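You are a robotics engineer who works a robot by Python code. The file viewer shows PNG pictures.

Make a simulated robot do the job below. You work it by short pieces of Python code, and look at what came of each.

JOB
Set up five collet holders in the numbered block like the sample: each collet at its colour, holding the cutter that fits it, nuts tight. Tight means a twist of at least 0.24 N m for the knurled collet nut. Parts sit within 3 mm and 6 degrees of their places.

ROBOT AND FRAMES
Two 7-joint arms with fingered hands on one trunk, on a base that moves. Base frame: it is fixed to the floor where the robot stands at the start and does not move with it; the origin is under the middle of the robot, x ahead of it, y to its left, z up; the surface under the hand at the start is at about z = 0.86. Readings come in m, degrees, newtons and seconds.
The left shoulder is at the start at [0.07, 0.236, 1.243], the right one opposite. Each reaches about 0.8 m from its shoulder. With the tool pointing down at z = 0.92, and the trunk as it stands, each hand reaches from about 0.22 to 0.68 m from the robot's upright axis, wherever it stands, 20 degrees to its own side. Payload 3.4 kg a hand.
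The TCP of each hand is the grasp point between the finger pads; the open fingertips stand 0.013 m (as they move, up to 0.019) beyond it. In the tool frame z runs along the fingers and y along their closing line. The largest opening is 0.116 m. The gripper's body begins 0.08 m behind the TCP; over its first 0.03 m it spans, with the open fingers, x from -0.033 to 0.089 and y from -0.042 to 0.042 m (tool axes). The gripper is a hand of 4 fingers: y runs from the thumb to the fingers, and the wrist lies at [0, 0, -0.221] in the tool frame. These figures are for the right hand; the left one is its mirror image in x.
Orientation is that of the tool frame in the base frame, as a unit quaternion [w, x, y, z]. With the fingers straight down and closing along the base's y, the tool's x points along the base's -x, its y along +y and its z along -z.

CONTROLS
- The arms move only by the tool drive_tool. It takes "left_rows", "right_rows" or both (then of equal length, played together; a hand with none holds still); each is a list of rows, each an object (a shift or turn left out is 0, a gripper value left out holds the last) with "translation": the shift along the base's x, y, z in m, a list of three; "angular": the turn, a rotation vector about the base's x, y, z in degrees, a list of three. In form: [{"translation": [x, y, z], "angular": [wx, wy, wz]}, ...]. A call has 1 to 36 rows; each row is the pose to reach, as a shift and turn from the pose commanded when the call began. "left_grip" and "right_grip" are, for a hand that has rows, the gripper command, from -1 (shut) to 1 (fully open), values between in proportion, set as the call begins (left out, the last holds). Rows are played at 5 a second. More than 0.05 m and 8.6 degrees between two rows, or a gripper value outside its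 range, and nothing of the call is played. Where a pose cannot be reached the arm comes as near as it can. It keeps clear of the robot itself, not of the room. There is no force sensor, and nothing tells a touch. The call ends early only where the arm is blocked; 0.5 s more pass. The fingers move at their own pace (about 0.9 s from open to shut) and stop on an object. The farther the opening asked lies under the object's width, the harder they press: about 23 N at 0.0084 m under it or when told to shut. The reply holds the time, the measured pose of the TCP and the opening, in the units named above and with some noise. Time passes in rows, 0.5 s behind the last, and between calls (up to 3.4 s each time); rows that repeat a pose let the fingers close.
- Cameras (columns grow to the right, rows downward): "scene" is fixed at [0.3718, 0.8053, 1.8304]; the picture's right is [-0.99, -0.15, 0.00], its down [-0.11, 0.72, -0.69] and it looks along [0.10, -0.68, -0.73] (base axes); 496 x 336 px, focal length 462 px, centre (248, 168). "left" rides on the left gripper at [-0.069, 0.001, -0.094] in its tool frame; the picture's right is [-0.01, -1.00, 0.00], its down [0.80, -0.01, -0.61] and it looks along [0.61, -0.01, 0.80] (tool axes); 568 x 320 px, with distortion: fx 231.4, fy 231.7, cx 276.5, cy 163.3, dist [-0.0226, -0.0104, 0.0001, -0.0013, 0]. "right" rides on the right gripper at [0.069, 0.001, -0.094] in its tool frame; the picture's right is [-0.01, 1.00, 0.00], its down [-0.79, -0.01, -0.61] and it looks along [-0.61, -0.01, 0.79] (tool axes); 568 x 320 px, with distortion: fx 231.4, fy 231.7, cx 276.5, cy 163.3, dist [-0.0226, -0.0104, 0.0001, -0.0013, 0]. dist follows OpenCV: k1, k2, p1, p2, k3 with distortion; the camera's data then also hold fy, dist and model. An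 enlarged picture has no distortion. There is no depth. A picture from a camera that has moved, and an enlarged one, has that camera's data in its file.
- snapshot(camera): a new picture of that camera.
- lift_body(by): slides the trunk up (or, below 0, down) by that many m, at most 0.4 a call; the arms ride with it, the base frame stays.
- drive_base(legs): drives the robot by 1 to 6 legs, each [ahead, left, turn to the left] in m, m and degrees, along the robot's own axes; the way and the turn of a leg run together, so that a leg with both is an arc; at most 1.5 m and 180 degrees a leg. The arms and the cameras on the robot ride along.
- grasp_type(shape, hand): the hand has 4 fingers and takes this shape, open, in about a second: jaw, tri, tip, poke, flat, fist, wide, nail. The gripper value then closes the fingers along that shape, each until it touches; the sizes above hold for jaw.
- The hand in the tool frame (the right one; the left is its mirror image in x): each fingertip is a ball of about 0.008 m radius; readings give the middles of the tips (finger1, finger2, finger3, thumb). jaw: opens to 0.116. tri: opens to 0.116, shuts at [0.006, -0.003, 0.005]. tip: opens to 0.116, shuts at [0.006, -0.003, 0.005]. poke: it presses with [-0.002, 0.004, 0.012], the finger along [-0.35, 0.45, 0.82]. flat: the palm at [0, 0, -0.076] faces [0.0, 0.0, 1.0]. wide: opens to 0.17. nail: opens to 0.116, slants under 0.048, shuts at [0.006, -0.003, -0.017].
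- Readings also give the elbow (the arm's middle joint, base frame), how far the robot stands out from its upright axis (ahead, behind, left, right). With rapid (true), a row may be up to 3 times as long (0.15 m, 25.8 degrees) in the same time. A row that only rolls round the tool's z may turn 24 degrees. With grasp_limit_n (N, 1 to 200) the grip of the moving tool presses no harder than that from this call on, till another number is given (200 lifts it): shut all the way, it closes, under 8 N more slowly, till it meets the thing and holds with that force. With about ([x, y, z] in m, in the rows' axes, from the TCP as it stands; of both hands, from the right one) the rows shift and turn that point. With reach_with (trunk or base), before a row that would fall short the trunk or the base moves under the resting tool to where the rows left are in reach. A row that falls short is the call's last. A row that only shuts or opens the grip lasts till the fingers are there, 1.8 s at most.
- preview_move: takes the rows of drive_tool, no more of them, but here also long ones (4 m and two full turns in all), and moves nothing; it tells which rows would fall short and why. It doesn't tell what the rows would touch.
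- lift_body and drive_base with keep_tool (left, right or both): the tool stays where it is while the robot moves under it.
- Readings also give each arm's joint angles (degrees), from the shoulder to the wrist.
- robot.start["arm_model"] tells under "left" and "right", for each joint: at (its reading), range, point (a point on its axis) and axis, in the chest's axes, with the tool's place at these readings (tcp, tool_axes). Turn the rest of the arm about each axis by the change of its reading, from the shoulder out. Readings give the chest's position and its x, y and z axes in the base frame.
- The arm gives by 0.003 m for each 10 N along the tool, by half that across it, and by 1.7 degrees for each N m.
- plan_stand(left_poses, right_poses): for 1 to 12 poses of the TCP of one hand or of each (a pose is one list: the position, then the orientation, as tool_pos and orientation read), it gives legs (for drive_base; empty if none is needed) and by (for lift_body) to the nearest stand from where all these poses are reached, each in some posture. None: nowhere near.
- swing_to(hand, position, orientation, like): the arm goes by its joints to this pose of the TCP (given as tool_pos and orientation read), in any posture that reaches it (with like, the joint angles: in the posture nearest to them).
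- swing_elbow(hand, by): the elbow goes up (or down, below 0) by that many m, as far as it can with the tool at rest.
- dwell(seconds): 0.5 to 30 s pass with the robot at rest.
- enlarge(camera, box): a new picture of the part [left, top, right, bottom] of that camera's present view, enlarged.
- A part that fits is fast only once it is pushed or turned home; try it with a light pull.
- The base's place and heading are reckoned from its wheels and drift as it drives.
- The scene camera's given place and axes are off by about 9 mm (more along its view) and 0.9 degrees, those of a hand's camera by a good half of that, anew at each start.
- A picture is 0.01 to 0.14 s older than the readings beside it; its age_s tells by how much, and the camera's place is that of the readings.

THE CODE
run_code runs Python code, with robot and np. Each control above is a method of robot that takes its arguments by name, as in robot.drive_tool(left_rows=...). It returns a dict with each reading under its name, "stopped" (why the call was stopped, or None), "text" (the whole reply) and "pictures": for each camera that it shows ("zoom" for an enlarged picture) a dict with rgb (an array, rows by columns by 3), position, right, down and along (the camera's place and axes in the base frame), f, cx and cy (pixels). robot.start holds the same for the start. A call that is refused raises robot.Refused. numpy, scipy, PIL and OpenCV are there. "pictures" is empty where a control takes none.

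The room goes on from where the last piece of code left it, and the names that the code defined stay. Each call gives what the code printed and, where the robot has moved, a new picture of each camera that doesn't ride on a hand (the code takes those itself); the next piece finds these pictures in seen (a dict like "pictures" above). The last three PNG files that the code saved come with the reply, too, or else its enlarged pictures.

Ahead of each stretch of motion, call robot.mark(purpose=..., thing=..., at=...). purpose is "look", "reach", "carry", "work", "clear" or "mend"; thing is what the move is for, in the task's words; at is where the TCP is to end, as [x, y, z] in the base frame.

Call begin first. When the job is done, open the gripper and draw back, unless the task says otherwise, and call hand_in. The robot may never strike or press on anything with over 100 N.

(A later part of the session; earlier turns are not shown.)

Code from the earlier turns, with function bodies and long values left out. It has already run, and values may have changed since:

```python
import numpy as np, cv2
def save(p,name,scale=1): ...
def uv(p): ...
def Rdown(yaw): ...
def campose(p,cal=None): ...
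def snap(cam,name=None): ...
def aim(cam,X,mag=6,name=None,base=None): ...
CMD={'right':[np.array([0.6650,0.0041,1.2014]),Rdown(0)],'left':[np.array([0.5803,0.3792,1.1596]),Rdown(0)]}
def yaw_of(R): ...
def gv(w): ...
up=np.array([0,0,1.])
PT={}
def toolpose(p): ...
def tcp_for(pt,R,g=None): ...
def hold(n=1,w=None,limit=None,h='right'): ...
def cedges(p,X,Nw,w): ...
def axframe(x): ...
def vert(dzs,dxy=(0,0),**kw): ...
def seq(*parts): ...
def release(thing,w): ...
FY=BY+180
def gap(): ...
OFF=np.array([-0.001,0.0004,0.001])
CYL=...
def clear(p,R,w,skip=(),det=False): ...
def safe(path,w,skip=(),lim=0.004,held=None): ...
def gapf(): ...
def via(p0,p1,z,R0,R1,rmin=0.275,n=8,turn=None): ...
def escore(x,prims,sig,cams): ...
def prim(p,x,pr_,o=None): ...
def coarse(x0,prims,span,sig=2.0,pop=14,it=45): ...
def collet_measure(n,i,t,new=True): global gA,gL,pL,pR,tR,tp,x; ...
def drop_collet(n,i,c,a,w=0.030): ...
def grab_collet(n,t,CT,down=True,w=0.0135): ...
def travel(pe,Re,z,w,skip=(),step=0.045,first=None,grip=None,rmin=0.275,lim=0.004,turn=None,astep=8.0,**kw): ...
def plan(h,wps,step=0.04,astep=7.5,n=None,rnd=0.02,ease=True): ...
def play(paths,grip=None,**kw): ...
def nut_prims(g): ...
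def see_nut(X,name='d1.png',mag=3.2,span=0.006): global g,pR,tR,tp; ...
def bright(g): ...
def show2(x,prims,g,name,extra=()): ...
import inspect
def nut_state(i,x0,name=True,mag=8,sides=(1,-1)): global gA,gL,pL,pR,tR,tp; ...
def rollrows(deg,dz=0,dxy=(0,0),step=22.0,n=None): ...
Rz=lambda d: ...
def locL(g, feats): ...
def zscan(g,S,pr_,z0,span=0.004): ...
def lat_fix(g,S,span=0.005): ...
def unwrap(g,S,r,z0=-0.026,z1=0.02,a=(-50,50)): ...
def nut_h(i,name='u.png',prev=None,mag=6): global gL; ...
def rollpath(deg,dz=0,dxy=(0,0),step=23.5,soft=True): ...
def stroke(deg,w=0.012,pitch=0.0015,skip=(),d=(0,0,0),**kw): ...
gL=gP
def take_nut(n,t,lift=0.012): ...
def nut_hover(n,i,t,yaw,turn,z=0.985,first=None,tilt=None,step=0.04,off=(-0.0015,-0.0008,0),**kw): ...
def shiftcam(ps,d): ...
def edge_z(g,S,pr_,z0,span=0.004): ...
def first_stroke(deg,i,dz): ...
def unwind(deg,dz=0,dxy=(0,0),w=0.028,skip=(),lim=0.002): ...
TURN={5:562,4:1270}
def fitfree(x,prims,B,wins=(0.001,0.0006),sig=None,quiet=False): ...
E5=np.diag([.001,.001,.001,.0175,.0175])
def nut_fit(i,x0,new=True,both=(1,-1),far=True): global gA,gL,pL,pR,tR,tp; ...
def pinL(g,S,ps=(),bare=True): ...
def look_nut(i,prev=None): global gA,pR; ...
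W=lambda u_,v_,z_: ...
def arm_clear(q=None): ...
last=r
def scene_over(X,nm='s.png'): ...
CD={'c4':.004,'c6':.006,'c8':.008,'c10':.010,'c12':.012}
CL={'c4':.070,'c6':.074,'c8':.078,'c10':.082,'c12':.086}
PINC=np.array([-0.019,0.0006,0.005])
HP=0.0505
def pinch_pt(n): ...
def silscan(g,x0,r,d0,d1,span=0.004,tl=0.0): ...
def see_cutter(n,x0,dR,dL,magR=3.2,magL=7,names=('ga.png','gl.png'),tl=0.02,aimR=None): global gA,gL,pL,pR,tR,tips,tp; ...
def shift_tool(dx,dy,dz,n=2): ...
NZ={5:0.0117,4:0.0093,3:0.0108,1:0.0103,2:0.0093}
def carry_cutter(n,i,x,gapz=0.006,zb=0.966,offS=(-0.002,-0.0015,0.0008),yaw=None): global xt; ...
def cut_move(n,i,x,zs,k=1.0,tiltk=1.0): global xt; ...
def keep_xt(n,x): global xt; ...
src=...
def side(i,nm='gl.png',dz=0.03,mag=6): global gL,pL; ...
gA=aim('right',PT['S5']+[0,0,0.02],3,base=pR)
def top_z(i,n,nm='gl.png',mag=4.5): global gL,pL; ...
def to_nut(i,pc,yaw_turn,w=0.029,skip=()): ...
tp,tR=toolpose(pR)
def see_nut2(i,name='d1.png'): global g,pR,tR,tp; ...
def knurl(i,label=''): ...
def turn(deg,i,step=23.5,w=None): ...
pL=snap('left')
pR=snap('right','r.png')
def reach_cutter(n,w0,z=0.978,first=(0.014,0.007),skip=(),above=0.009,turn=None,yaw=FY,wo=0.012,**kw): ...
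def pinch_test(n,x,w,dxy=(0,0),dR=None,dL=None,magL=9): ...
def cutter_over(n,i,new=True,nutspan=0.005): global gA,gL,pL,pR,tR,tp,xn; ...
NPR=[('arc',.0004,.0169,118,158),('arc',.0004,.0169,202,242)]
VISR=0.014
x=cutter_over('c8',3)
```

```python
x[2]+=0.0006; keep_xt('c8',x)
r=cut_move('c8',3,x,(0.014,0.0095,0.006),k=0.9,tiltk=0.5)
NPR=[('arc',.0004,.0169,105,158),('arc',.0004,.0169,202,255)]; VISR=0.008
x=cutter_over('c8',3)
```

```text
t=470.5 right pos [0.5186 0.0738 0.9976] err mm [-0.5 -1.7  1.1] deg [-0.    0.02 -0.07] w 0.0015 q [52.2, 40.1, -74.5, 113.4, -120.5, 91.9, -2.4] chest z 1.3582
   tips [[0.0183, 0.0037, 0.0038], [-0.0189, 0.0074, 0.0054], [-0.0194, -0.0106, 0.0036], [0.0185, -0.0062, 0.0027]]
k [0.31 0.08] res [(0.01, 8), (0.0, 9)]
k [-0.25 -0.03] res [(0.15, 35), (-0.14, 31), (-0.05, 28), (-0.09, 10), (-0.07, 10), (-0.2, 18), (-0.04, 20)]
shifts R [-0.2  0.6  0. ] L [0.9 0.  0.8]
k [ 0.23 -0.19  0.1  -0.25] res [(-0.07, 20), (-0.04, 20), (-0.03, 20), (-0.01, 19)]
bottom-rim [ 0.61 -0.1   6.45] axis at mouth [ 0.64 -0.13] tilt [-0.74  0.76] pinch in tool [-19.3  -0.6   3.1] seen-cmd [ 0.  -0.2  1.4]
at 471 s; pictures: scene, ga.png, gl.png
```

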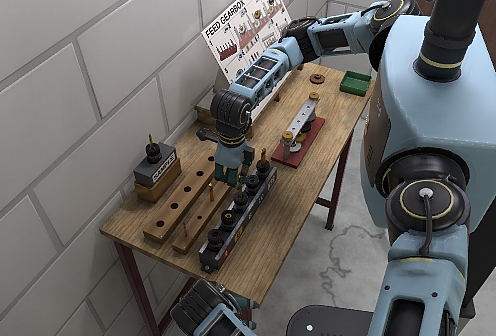

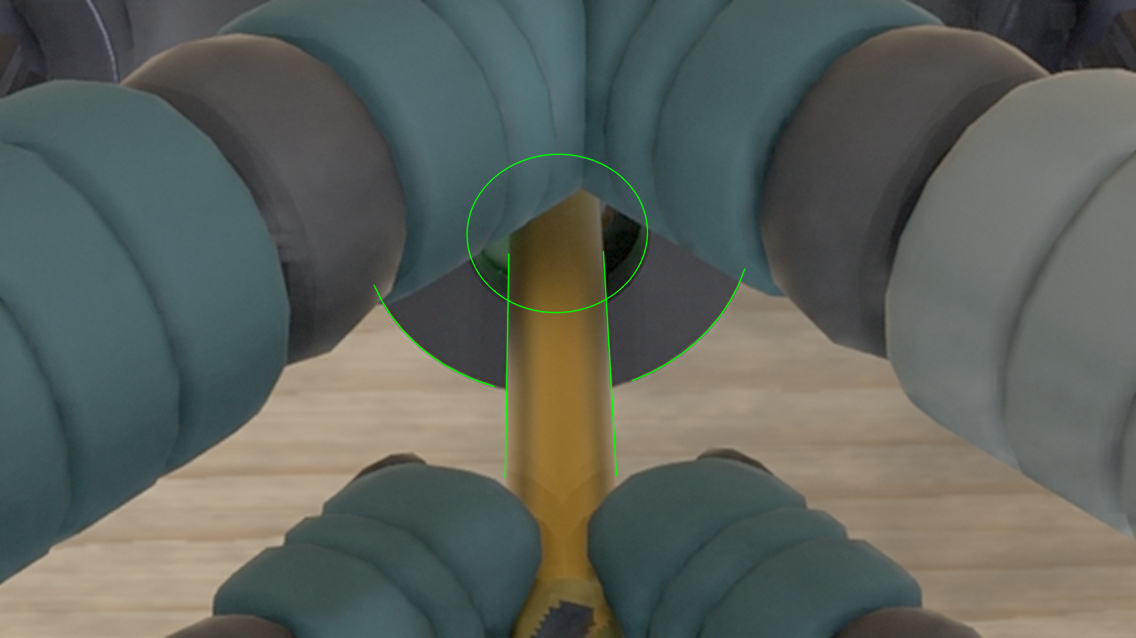

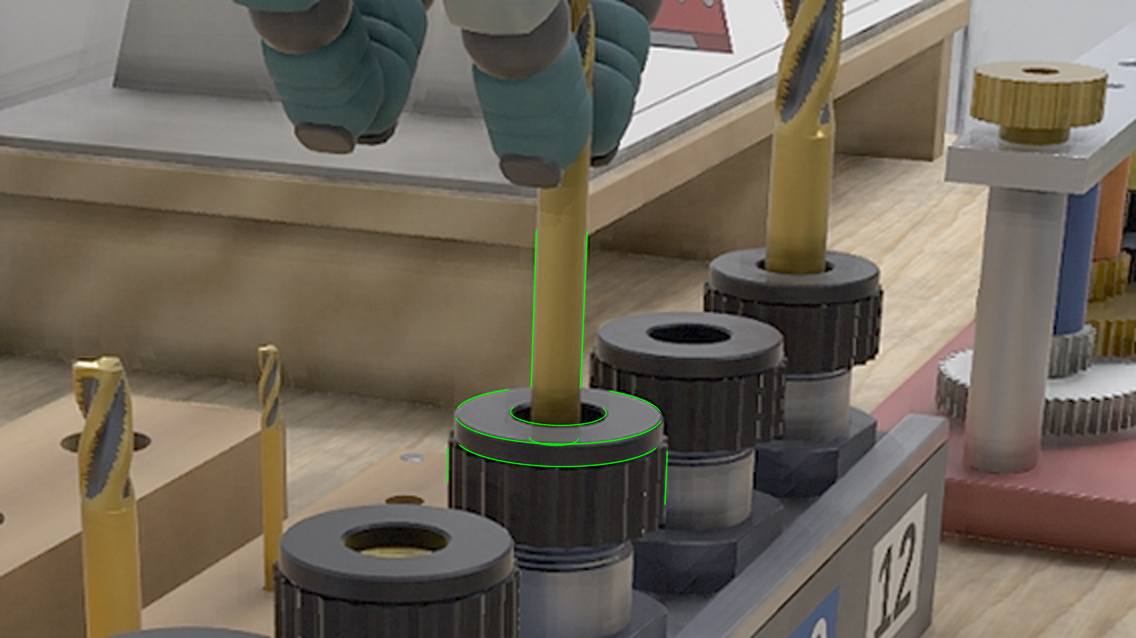

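```python
r=vert([-0.002,-0.004,-0.006],dxy=(-0.0004,0.0001)); x=cutter_over('c8',3)
```

```text
t=471.5 right pos [0.517  0.0735 0.9922] err mm [-1.7 -2.1  1.7] deg [-0.    0.02 -0.07] w 0.0015 q [51.6, 40.1, -75.0, 113.2, -121.2, 91.1, -2.4] chest z 1.3582
   tips [[0.0183, 0.0037, 0.0038], [-0.0189, 0.0074, 0.0054], [-0.0194, -0.0106, 0.0036], [0.0185, -0.0062, 0.0027]]
k [0.14 0.2 ] res [(0.01, 9), (-0.0, 10)]
k [-0.21 -0.  ] res [(0.12, 35), (-0.14, 29), (-0.02, 28), (-0.11, 10), (-0.07, 10), (-0.18, 20), (-0.05, 20)]
shifts R [-0.9  0.2  0. ] L [1.  0.  0.8]
k [ 0.46 -0.41  0.13 -0.43] res [(-0.05, 18), (-0.03, 20), (0.05, 20), (0.1, 19)]
bottom-rim [-0.47 -0.58 -0.  ] axis at mouth [-0.58 -0.5 ] tilt [-1.65  1.15] pinch in tool [-19.   -0.7   3. ] seen-cmd [-1.8 -0.4  0.9]
at 471 s; pictures: scene, ga.png, gl.png
```

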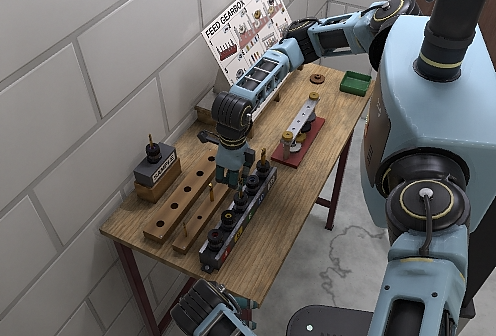

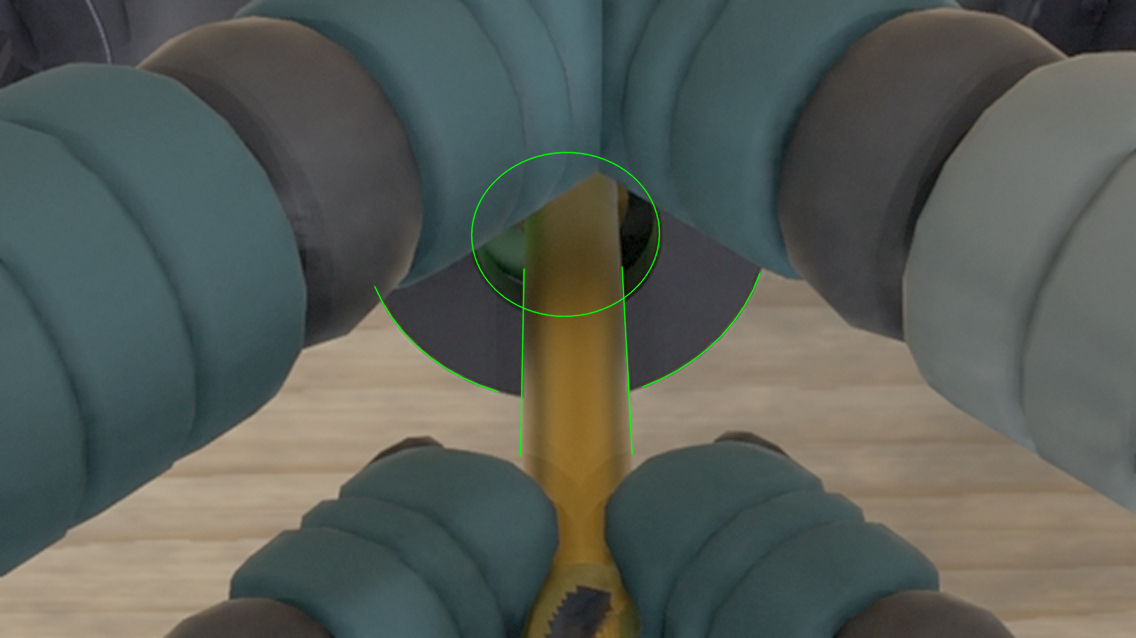

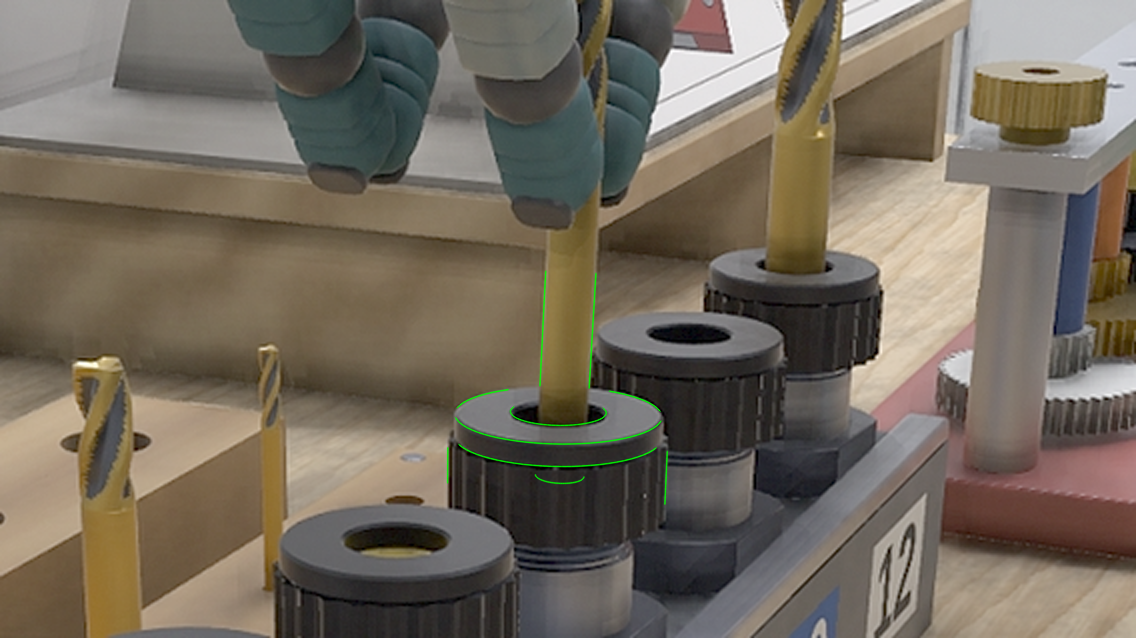

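```python
def finish_cutter(n,i,x,depth=None,k=0.7,w=0.029):
    c,a=axframe(x); S=PT['S%d'%i]; b=c-a*CL[n]; pin=b+a*HP; d=(S-pin)[:2]*k; D=depth or (b[2]-S[2]+0.0225); print('shift',d*1000,'down',D)
    r=vert([-D*f for f in (0.08,0.3,0.58,0.84,1)],dxy=d)
    side(i,'ga.png')
    release('%d mm cutter'%round(CD[n]*1000),w); top_z(i,n); print(gapf(),gap())
    CYL['k%d'%i]=(*uv(S)[:2],CD[n]/2,S[2]+CL[n]-0.024)
finish_cutter('c8',3,x)
```

```text
shift [ 1.3428 -0.3035] down 0.02249796979863187
t=472.8 right pos [0.5187 0.074  0.9701] err mm [-1.3 -1.3  2.1] deg [-0.    0.02 -0.07] w 0.0015 q [50.1, 39.4, -76.5, 110.5, -123.3, 88.4, -3.3] chest z 1.3582
   tips [[0.0183, 0.0037, 0.0038], [-0.0189, 0.0074, 0.0054], [-0.0194, -0.0106, 0.0036], [0.0185, -0.0062, 0.0027]]
t=473.9 right pos [0.5188 0.074  0.9703] err mm [-1.2 -1.3  2.3] deg [-0.    0.02 -0.07] w 0.0301 q [50.1, 39.4, -76.5, 110.6, -123.3, 88.4, -3.3] chest z 1.3582
   tips [[0.0197, 0.0236, 0.0051], [-0.019, 0.0227, 0.0054], [-0.0194, -0.0232, 0.0033], [0.0189, -0.0226, 0.004]]
29.9 30.2
at 474 s; pictures: scene, ga.png, gl.png
```

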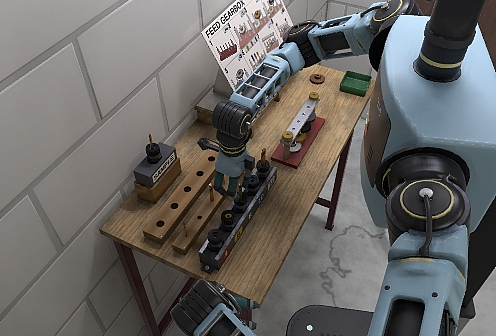

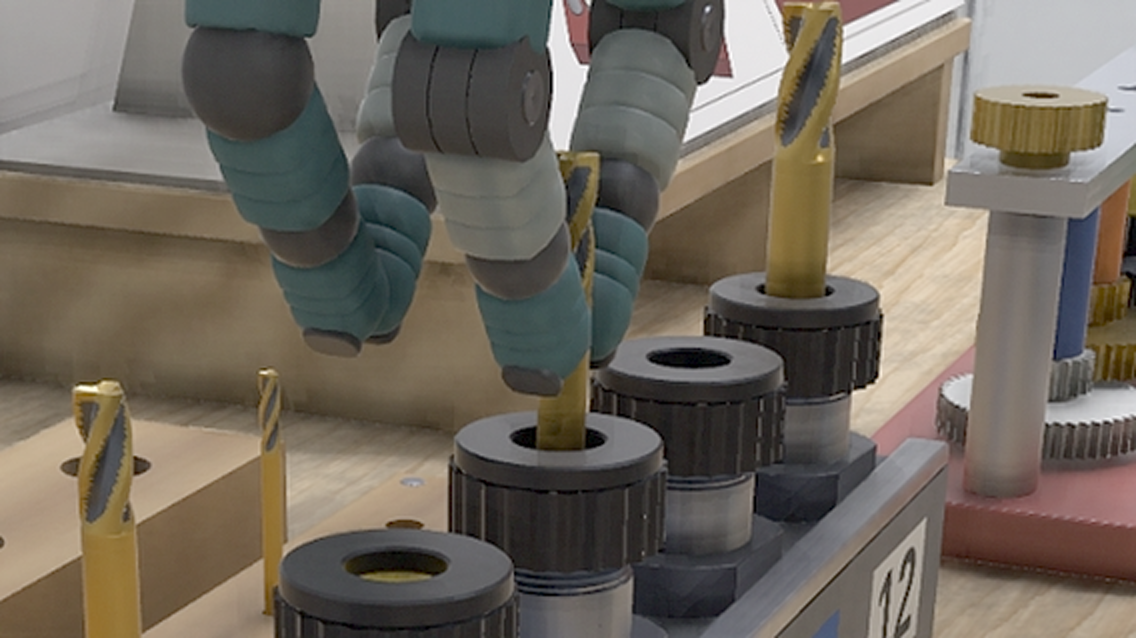

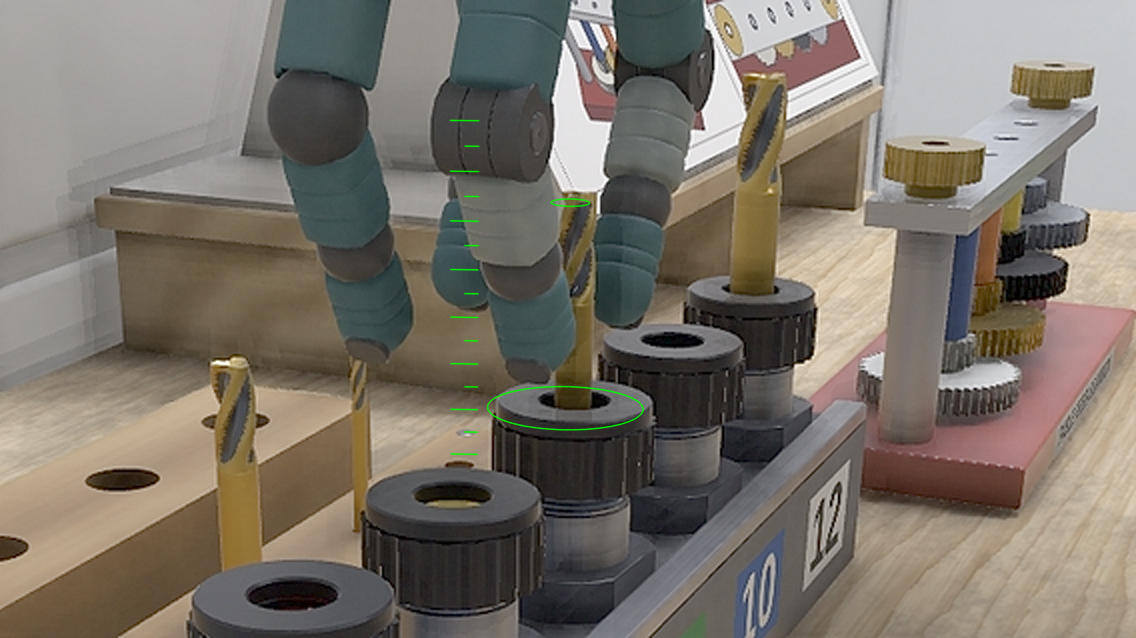

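```python
OFF[:]=[-0.0015,-0.0015,0.001]; y=yaw_of(CMD['right'][1]); print(y)
r=to_nut(3,[0.5029,0.0831,0.9462],331-y)
print(last["right joints allow a turn about the tool's z of"]); t=see_nut2(3)
```

```text
161.31062617362466
[('k3', 10.7), ('k3', 15.9), ('S4', 11.0), ('S4', 5.1), ('S4', 4.6), ('S2', 9.0), ('k3', 17.1), ('k3', 17.1), ('S2', 11.5), ('S4', 5.1), ('S4', 5.9), ('S2', 9.3)]
clearance (0.0046, 'S4', array([0.503, 0.083, 0.946])) rows 12
t=476.9 right pos [0.5023 0.0829 0.9479] err mm [-0.6 -0.2  1.7] deg [-0.17 -0.07  0.04] w 0.0297 q [68.4, 38.7, -101.4, 110.2, -115.1, 73.2, -164.2] chest z 1.3582
   tips [[0.0197, 0.0236, 0.0051], [-0.0193, 0.0221, 0.0047], [-0.02, -0.0218, 0.0045], [0.0189, -0.0226, 0.004]]
[360.0, -10.0]
in tool [ 0.37 -0.85 -1.48] base corr [-0.67 -1.29]
at 477 s; pictures: scene, d1.png
```

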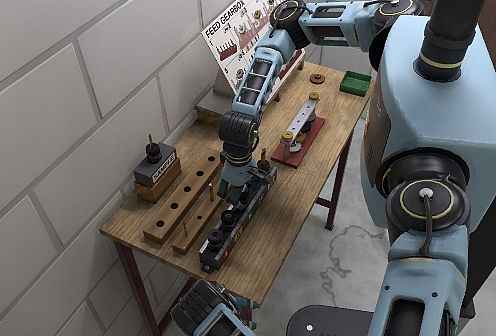

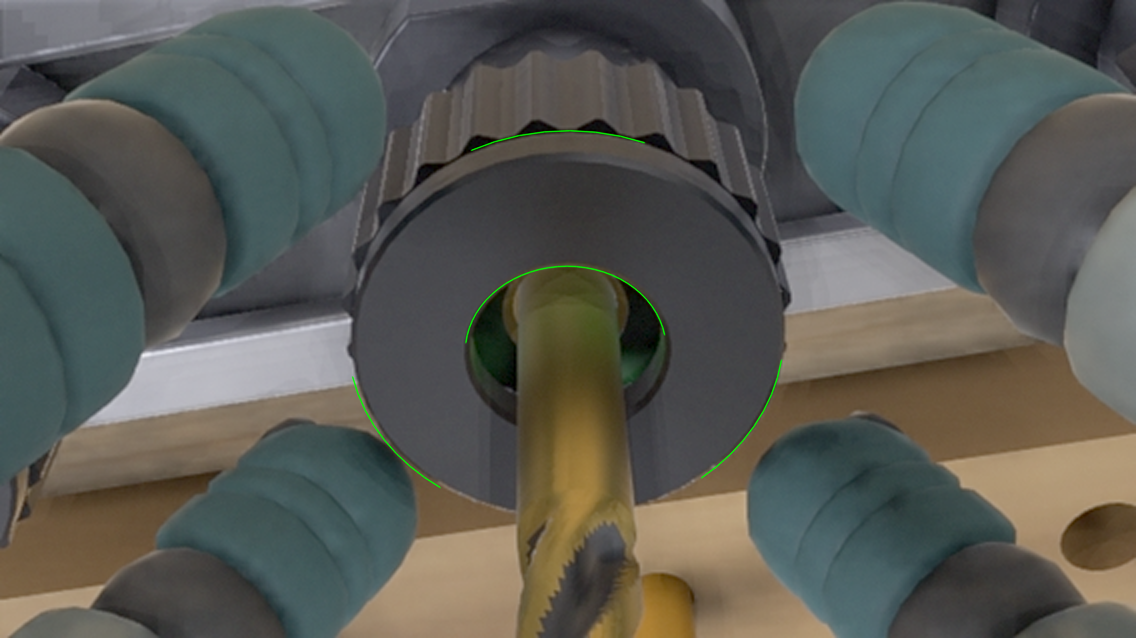

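```python
r=stroke(351,skip=('S3',),d=(-0.0003,-0.0006,-0.0003)); TURN[3]+=351
r=unwind(354,dz=0.0004,w=0.031,skip=('S3',)); print(gapf(),gap(),last["right joints allow a turn about the tool's z of"])
assert gapf()>26 and gap()>26
r=stroke(295,w=0.008,skip=('S3',)); TURN[3]+=295; strips=[]; e=knurl(3,str(TURN[3]))
if e<0.9: r=turn(36,3); e=knurl(3,str(TURN[3]))
print(last["right joints allow a turn about the tool's z of"])
```

```text
clearance (0.009, 'S4', array([0.503, 0.082, 0.945])) rows 18
t=481.8 right pos [0.5008 0.082  0.9465] err mm [-1.8 -0.5  2.1] deg [ 0.13  0.08 -0.39] w 0.0145 q [22.2, 28.3, -49.7, 109.8, -143.6, 101.0, 164.3] chest z 1.359
   tips [[0.0182, 0.0121, 0.0033], [-0.0192, 0.0117, 0.004], [-0.0191, -0.0117, 0.0034], [0.019, -0.0121, 0.0027]]
clearance (0.0025, 'S4', array([0.503, 0.082, 0.944])) rows 18
t=486.6 right pos [0.5023 0.0809 0.9463] err mm [-0.3 -1.6  1.5] deg [-0.13  0.03 -0.01] w 0.0325 q [71.0, 38.3, -104.5, 110.0, -113.7, 71.2, -166.6] chest z 1.3581
   tips [[0.019, 0.0236, 0.0042], [-0.0194, 0.0236, 0.0034], [-0.0194, -0.0231, 0.0031], [0.0197, -0.0232, 0.0048]]
30.7 30.8 [360.0, -10.0]
clearance (0.0088, 'S4', array([0.503, 0.082, 0.945])) rows 16
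t=490.9 right pos [0.5019 0.0822 0.9454] err mm [-0.7 -0.3  1.8] deg [0.09 0.21 0.26] w 0.0148 q [32.1, 33.7, -61.2, 109.5, -135.7, 95.4, 111.8] chest z 1.3585
   tips [[0.0187, 0.0113, 0.0023], [-0.0185, 0.0059, 0.0014], [-0.0188, -0.0064, 0.0005], [0.0187, -0.0133, 0.0024]]
t=491.9 right pos [0.5024 0.0813 0.9438] err mm [-0.2 -1.2  0.3] deg [-0.   -0.17  1.59] w 0.0159 q [26.2, 31.2, -54.5, 109.8, -140.2, 98.3, 142.5] chest z 1.3589
   tips [[0.0187, 0.0113, 0.0023], [-0.0187, 0.0051, 0.0002], [-0.0185, -0.0043, 0.0007], [0.019, -0.0133, 0.0027]]
[50.0, -340.0]
at 492 s; pictures: scene, k.png
```

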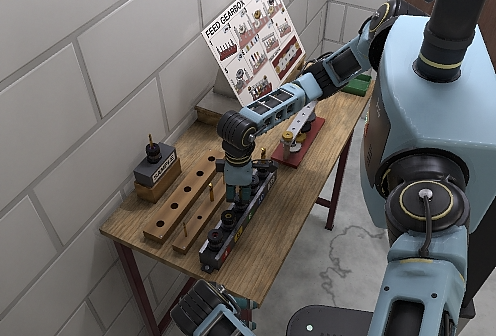

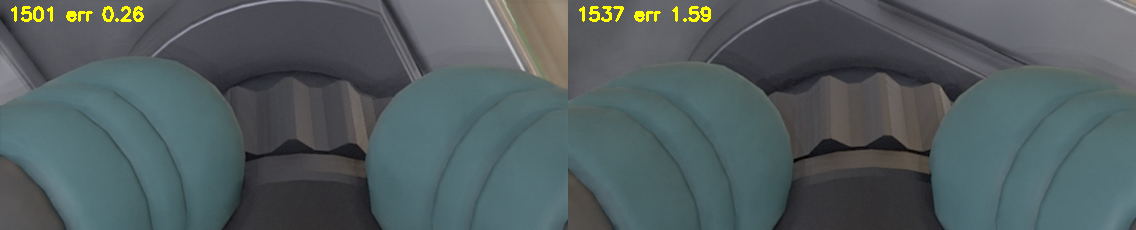

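```python
NZ[3]=0.008; CYL['S3']=(CYL['S3'][0],CYL['S3'][1],0.018,0.9458)
pR=snap('right'); g=aim('right',PT['S3']+[0,0,0.008],3,base=pR); save(bright(g),'ga.png',2)
release('collet nut',0.033); print(gapf(),gap()); nut_h(3); top_z(3,'c8')
```

```text
t=493.2 right pos [0.5016 0.0806 0.944 ] err mm [-1.  -1.9  0.5] deg [-0.13  0.06 -0.13] w 0.0336 q [25.9, 30.9, -54.3, 109.6, -140.4, 98.6, 144.1] chest z 1.3596
   tips [[0.0193, 0.025, 0.0053], [-0.0187, 0.025, 0.0042], [-0.0189, -0.0267, 0.0034], [0.0193, -0.0237, 0.0052]]
35.7 32.7
at 493 s; pictures: scene, ga.png, u.png, gl.png
```

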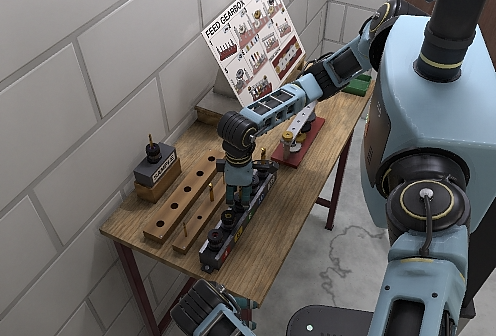

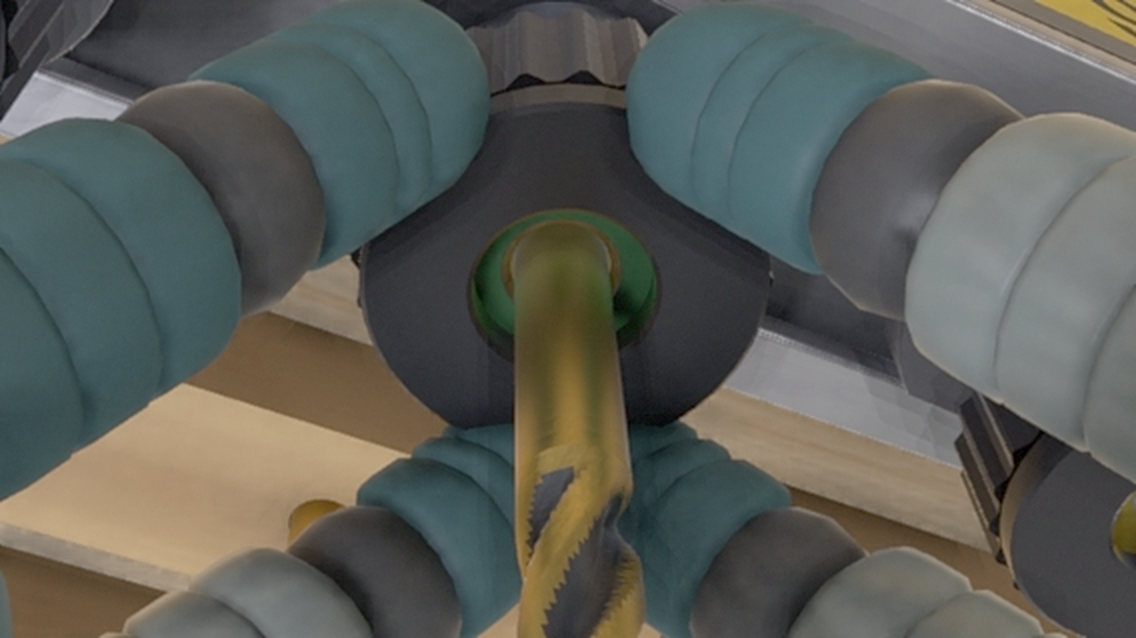

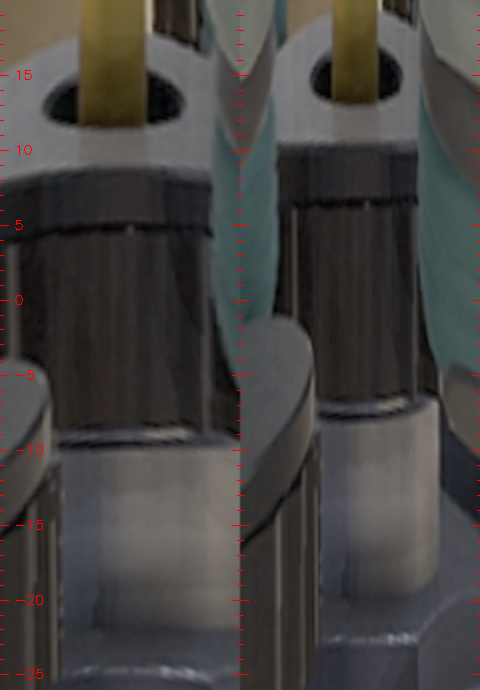

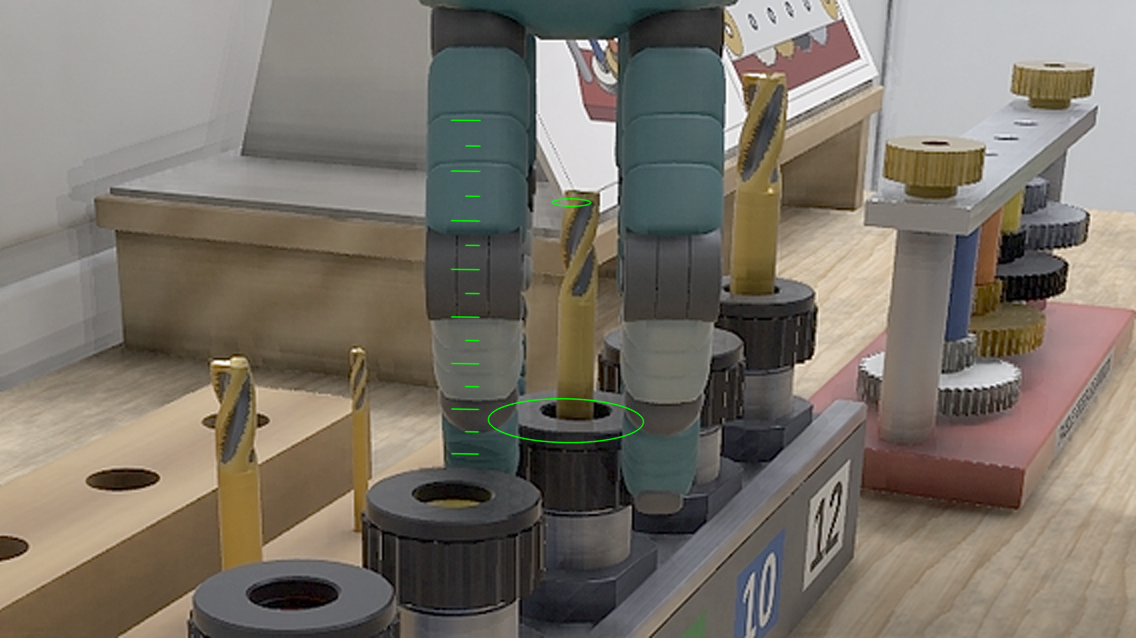

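```python
def leave_and_reach(i,n,w,turn,above=0.008,yaw=FY):
    OFF[:]=[-0.0013,-0.0018,0.0012]; Rp=Rdown(yaw); pg=tcp_for(pinch_pt(n),Rp,PINC+[0.0008,0,0])
    p0,R0=CMD['right']; z=CYL['k%d'%i][3]+0.026; p1=np.r_[p0[:2],z]; f=0.42; R1=Rz(turn*f)@R0
    path=seq(([(p0+[0,0,0.012],None)],dict(step=0.006,ease=False)),([(p1,R1)]+via(p1,pg,z,R1,Rp,turn=turn*(1-f))+[(np.r_[pg[:2],PT[n][2]+0.022],Rp)],dict(step=0.035,rnd=0.012,astep=8.4,ease=False)),([(pg+[0,0,above],Rp)],dict(step=0.016)))
    print([clear(p+OFF,R,w,('table',n,'S%d'%i),True)[0] for p,R in path]); safe(path,w,('table',n,'S%d'%i),0.003)
    robot.mark(purpose='reach',thing='%d mm cutter'%round(CD[n]*1000),at=pg.tolist())
    return path
y=yaw_of(CMD['right'][1]); print(y); path=leave_and_reach(3,'c4',0.026,FY-y)
```

```text
2.9999999999999964
[('S4', 6.9), ('S4', 9.4), ('S4', 11.1), ('S4', 13.6), ('k3', 15.7), ('k3', 15.6), ('k3', 15.6), ('k3', 15.5), ('k3', 16.3), ('k3', 19.3), ('k3', 22.1), ('k3', 17.8), ('k3', 14.3), ('k3', 14.4), ('k3', 19.1), ('k3', 28.1), ('k3', 39.4), ('k3', 51.9), ('k3', 60.8), ('c10', 63.6), ('c10', 65.5), ('c10', 68.2), ('c10', 47.2), ('c10', 27.1), ('c10', 24.1), ('c10', 18.2), ('c10', 14.1), ('c10', 11.3)]
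clearance (0.005900000000000001, 'S4', array([0.503, 0.082, 0.945])) rows 28
at 493 s; pictures: none, as the robot has not moved
```

```python
import inspect
robot.mark(purpose='reach',thing='4 mm cutter',at=[float(v) for v in path[-1][0]])
r=play({'right':path},{'right':gv(0.026)})
print(CMD['right'][0])
x,t=see_cutter('c4',np.r_[PT['c4'],0,0],(0.020,0.046),(0.028,0.048))
print(x,t)
```

```text
t=499.2 right pos [ 0.5789 -0.0121  0.9282] err mm [-1.7 -1.5  1.8] deg [ 0.13  0.09 -0.31] w 0.0255 q [47.6, 44.7, -72.3, 94.9, -120.5, 79.1, -22.8] chest z 1.3583
   tips [[0.019, 0.0206, 0.0035], [-0.0204, 0.0206, 0.004], [-0.019, -0.0212, 0.0051], [0.0188, -0.0208, 0.0048]]
[ 0.5806 -0.0106  0.9264]
right offset -0.8 slope deg 0.0
left offset -2.0 slope deg 0.3
k [-0.17  0.04 -0.11 -0.07] res [(-0.05, 20), (-0.07, 20), (-0.08, 20), (0.01, 18)]
axis at pinch, in tool [-19.18   1.24   5.  ] depth 12.1 tilt [ 0.2 -0.2] seen-cmd [-2.5 -0.1  0.6]
[ 0.5596 -0.0057  0.9341  0.0033 -0.0027] [-0.0192  0.0012  0.005 ]
at 499 s; pictures: scene, ga.png, gl.png
```

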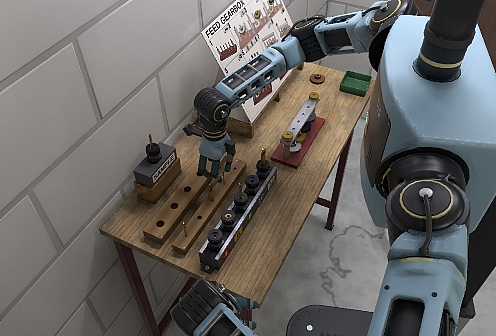

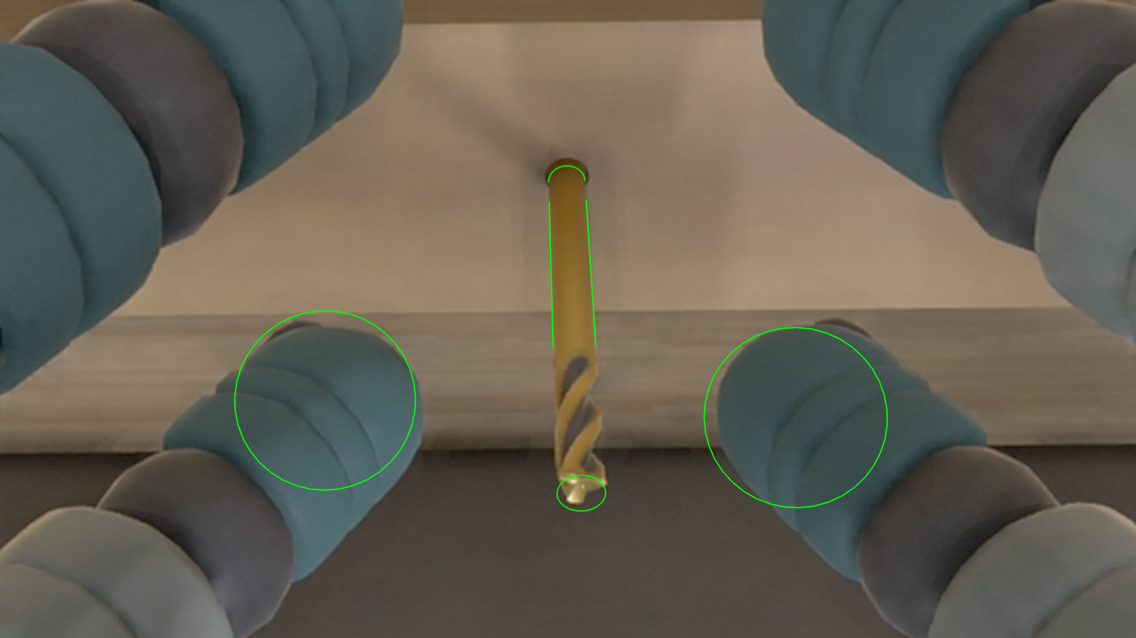

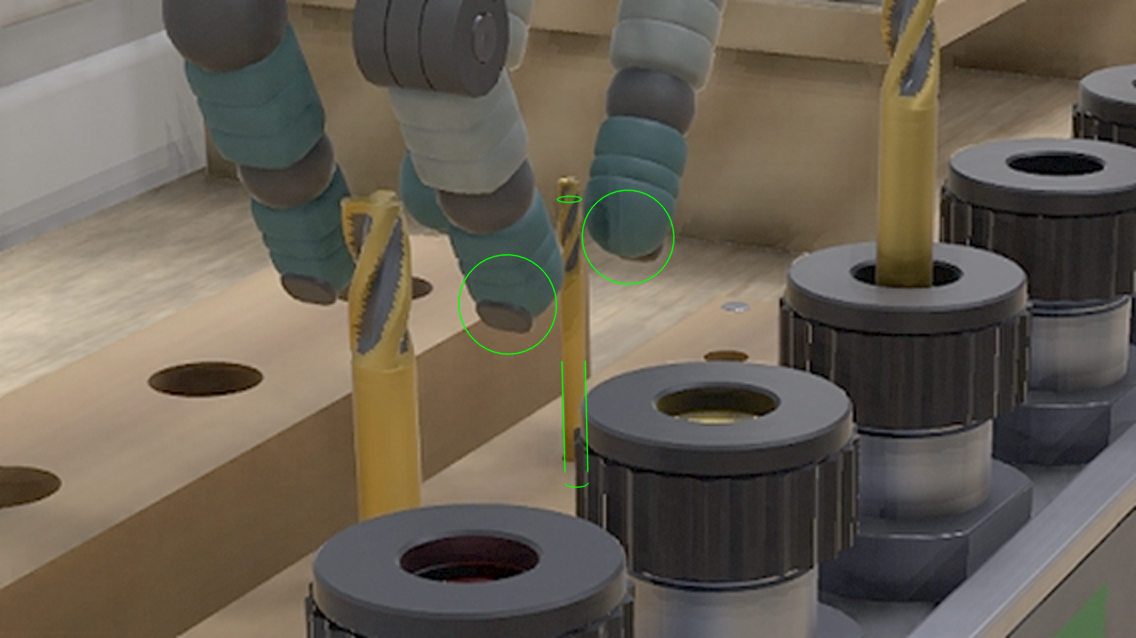

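```python
import dis,io
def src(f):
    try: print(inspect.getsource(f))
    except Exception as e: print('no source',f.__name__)
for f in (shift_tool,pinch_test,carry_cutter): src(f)
dis.dis(shift_tool)
dis.dis(pinch_test)
```

```text
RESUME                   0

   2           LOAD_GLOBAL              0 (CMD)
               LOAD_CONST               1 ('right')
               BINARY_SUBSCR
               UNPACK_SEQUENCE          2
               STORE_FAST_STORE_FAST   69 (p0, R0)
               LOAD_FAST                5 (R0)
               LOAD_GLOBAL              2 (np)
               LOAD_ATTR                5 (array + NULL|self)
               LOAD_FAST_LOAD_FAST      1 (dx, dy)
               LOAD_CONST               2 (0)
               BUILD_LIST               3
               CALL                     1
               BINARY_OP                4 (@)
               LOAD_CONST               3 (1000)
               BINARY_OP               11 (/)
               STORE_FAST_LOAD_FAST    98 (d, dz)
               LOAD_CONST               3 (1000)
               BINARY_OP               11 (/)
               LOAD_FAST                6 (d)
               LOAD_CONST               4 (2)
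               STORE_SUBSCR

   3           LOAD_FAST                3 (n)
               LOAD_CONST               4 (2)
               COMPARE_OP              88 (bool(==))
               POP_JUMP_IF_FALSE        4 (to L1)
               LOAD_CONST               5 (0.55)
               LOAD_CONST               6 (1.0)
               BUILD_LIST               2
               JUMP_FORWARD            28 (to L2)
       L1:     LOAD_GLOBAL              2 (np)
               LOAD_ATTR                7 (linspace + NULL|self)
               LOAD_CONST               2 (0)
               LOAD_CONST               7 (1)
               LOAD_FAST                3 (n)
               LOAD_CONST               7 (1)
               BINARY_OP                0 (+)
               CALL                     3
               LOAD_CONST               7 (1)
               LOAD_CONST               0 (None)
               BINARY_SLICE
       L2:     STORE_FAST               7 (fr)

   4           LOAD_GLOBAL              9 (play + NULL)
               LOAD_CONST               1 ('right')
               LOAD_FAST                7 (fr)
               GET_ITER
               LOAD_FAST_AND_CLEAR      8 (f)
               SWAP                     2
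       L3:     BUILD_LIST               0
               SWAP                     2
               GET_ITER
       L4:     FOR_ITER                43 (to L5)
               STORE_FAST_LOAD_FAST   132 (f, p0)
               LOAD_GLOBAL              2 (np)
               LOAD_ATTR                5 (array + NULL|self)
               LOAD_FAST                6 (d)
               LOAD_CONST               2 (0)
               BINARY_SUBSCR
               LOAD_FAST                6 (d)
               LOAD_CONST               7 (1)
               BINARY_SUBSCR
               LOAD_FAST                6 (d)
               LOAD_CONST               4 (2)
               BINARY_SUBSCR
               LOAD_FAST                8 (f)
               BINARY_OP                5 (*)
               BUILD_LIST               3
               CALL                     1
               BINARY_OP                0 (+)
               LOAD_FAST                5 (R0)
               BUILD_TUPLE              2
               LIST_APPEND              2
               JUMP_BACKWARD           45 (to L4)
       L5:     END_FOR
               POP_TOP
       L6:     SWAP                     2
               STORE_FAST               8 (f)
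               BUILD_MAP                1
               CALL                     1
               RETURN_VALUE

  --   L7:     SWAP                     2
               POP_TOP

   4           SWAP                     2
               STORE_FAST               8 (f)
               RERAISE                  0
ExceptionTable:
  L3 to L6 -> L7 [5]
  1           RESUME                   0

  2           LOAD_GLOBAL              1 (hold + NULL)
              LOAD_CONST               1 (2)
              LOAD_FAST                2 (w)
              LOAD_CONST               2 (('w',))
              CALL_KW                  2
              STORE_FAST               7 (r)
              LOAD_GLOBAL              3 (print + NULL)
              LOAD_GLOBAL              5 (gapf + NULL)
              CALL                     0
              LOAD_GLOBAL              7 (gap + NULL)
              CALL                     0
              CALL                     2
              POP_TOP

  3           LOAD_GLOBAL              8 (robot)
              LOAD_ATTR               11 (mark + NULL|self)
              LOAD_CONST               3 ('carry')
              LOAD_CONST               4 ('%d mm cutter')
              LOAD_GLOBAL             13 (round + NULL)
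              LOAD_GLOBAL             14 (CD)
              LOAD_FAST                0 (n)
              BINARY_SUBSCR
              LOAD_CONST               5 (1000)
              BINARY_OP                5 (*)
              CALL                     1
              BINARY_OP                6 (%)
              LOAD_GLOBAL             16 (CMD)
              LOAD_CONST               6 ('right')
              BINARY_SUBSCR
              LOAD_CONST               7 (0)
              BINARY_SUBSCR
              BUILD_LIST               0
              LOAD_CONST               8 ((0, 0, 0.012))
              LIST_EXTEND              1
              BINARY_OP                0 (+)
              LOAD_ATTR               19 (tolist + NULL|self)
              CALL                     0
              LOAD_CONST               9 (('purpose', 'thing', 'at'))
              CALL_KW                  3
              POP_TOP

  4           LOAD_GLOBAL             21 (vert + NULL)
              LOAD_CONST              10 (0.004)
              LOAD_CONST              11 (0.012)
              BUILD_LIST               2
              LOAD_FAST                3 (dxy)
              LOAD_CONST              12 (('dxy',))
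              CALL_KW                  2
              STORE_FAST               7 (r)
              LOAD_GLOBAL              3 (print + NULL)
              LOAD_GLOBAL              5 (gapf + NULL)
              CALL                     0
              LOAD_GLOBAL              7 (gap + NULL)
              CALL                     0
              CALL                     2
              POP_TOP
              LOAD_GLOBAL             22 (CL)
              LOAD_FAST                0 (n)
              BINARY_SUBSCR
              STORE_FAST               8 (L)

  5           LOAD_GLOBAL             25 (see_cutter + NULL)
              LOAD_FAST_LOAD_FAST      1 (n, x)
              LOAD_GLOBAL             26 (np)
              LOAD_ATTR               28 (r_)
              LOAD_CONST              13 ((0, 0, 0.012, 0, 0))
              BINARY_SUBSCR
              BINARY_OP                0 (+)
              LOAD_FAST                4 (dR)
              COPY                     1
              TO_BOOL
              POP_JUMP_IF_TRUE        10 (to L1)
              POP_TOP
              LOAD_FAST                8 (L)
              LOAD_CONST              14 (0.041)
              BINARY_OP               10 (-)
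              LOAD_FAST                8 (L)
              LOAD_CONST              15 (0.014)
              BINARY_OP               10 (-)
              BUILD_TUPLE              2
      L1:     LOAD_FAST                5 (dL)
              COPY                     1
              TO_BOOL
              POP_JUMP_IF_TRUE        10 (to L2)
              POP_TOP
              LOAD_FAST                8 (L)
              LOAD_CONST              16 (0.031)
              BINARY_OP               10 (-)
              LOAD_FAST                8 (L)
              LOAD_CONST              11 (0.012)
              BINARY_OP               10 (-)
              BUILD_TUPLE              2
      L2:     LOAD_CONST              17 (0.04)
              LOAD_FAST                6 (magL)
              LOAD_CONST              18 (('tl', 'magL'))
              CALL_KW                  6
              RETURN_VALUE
at 499 s; pictures: none, as the robot has not moved
```

```python
robot.mark(purpose='reach',thing='4 mm cutter',at=(CMD['right'][0]+[0,0,-0.0075]).tolist())
shift_tool(0,0.4,-7.5)
x,t=see_cutter('c4',x,(0.024,0.046),(0.026,0.042),magL=9)
print(x,t)
```

```text
t=500.0 right pos [ 0.5782 -0.0126  0.9198] err mm [-2.3 -1.6  0.9] deg [ 0.13  0.09 -0.31] w 0.0255 q [47.1, 44.2, -72.6, 93.7, -120.9, 78.1, -23.2] chest z 1.3583
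   tips [[0.019, 0.0206, 0.0035], [-0.0204, 0.0206, 0.004], [-0.019, -0.0212, 0.0051], [0.0188, -0.0208, 0.0048]]
right offset 1.1 slope deg 0.0
left offset 0.1 slope deg 0.0
k [-0.22  0.1  -0.36  0.08] res [(-0.03, 20), (-0.03, 20), (-0.12, 20), (-0.03, 20)]
axis at pinch, in tool [-19.56   0.67   5.  ] depth 20.1 tilt [-0.2 -0.1] seen-cmd [-2.  -1.5  0. ]
[ 0.5597 -0.0068  0.9341 -0.003  -0.0013] [-0.0196  0.0007  0.005 ]
at 500 s; pictures: scene, ga.png, gl.png
```

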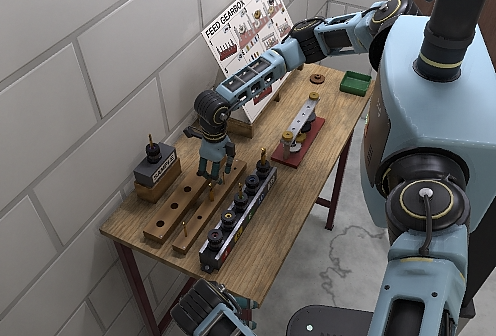

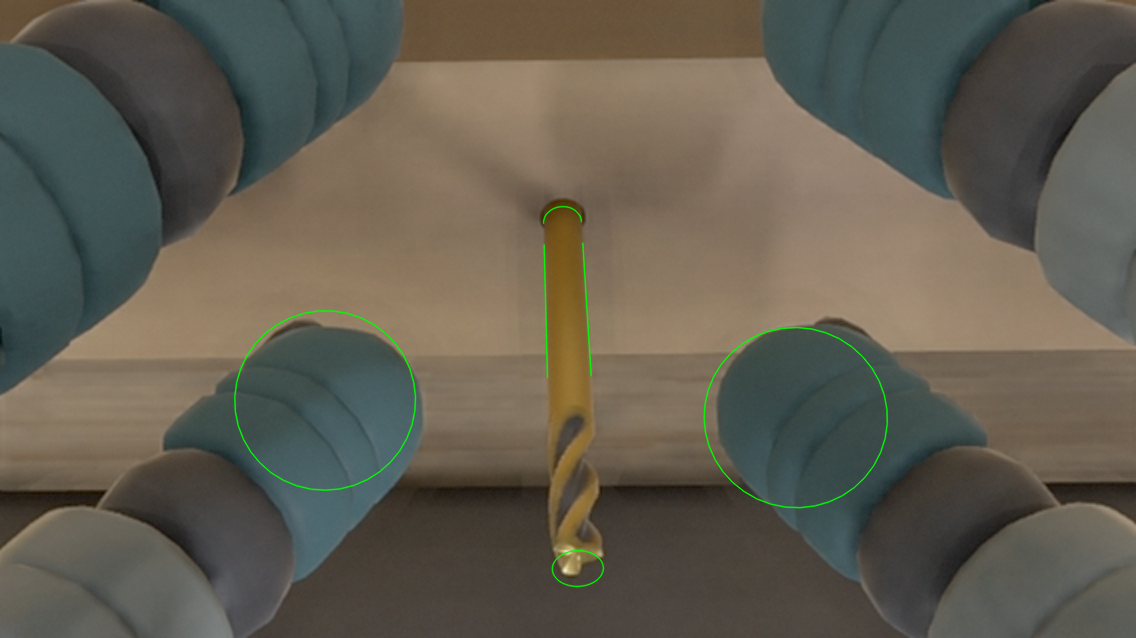

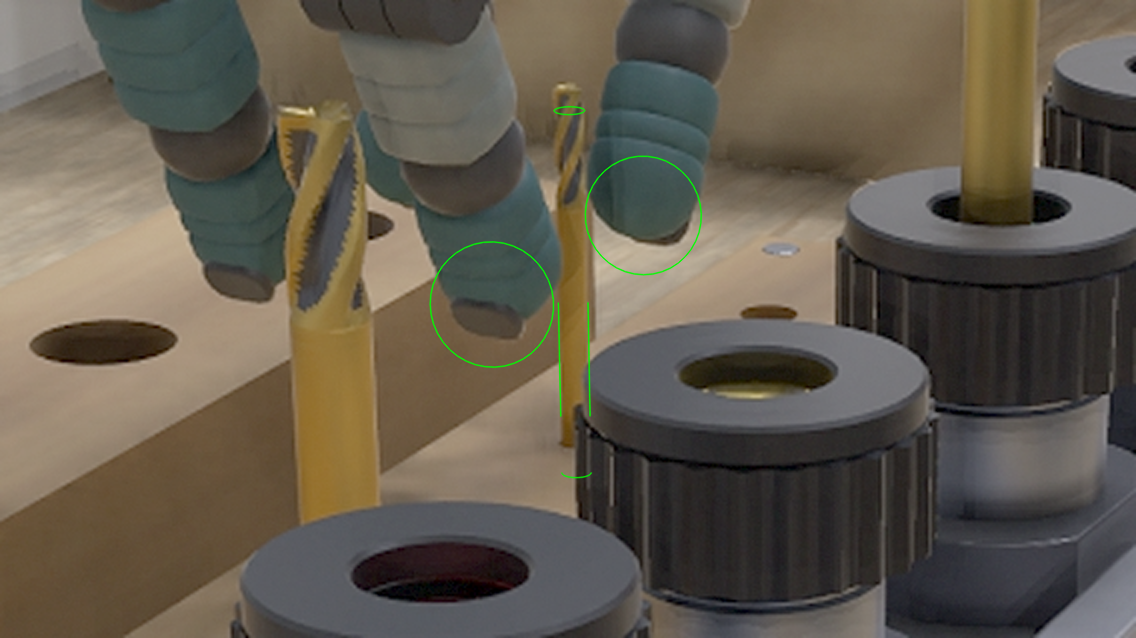

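```python
robot.mark(purpose='reach',thing='4 mm cutter',at=CMD['right'][0].tolist())
r=hold(2,w=0,limit=7); print(gapf(),gap())
x,t=see_cutter('c4',x,(0.024,0.046),(0.026,0.042),magL=9)
print(x,t)
```

```text
t=501.8 right pos [ 0.5782 -0.0126  0.9197] err mm [-2.3 -1.6  0.8] deg [ 0.11 -0.02 -0.31] w 0.0 q [47.1, 44.2, -72.6, 93.7, -121.0, 78.1, -23.2] chest z 1.3583
   tips [[0.0189, 0.0081, 0.0052], [-0.0192, 0.0082, 0.0041], [-0.019, -0.0086, 0.0039], [0.0187, -0.0044, 0.0051]]
0.8 -3.5
right offset 0.2 slope deg 0.3
left offset 0.4 slope deg 0.6
k [-0.01  0.07  0.06 -0.03] res [(-0.04, 19), (-0.04, 20), (-0.17, 20), (-0.11, 19)]
axis at pinch, in tool [-18.96   0.89   5.  ] depth 20.2 tilt [ 0.5 -0.6] seen-cmd [-1.9 -1.5  0. ]
[ 0.5605 -0.0074  0.9341  0.0095 -0.0103] [-0.019   0.0009  0.005 ]
at 502 s; pictures: scene, ga.png, gl.png
```

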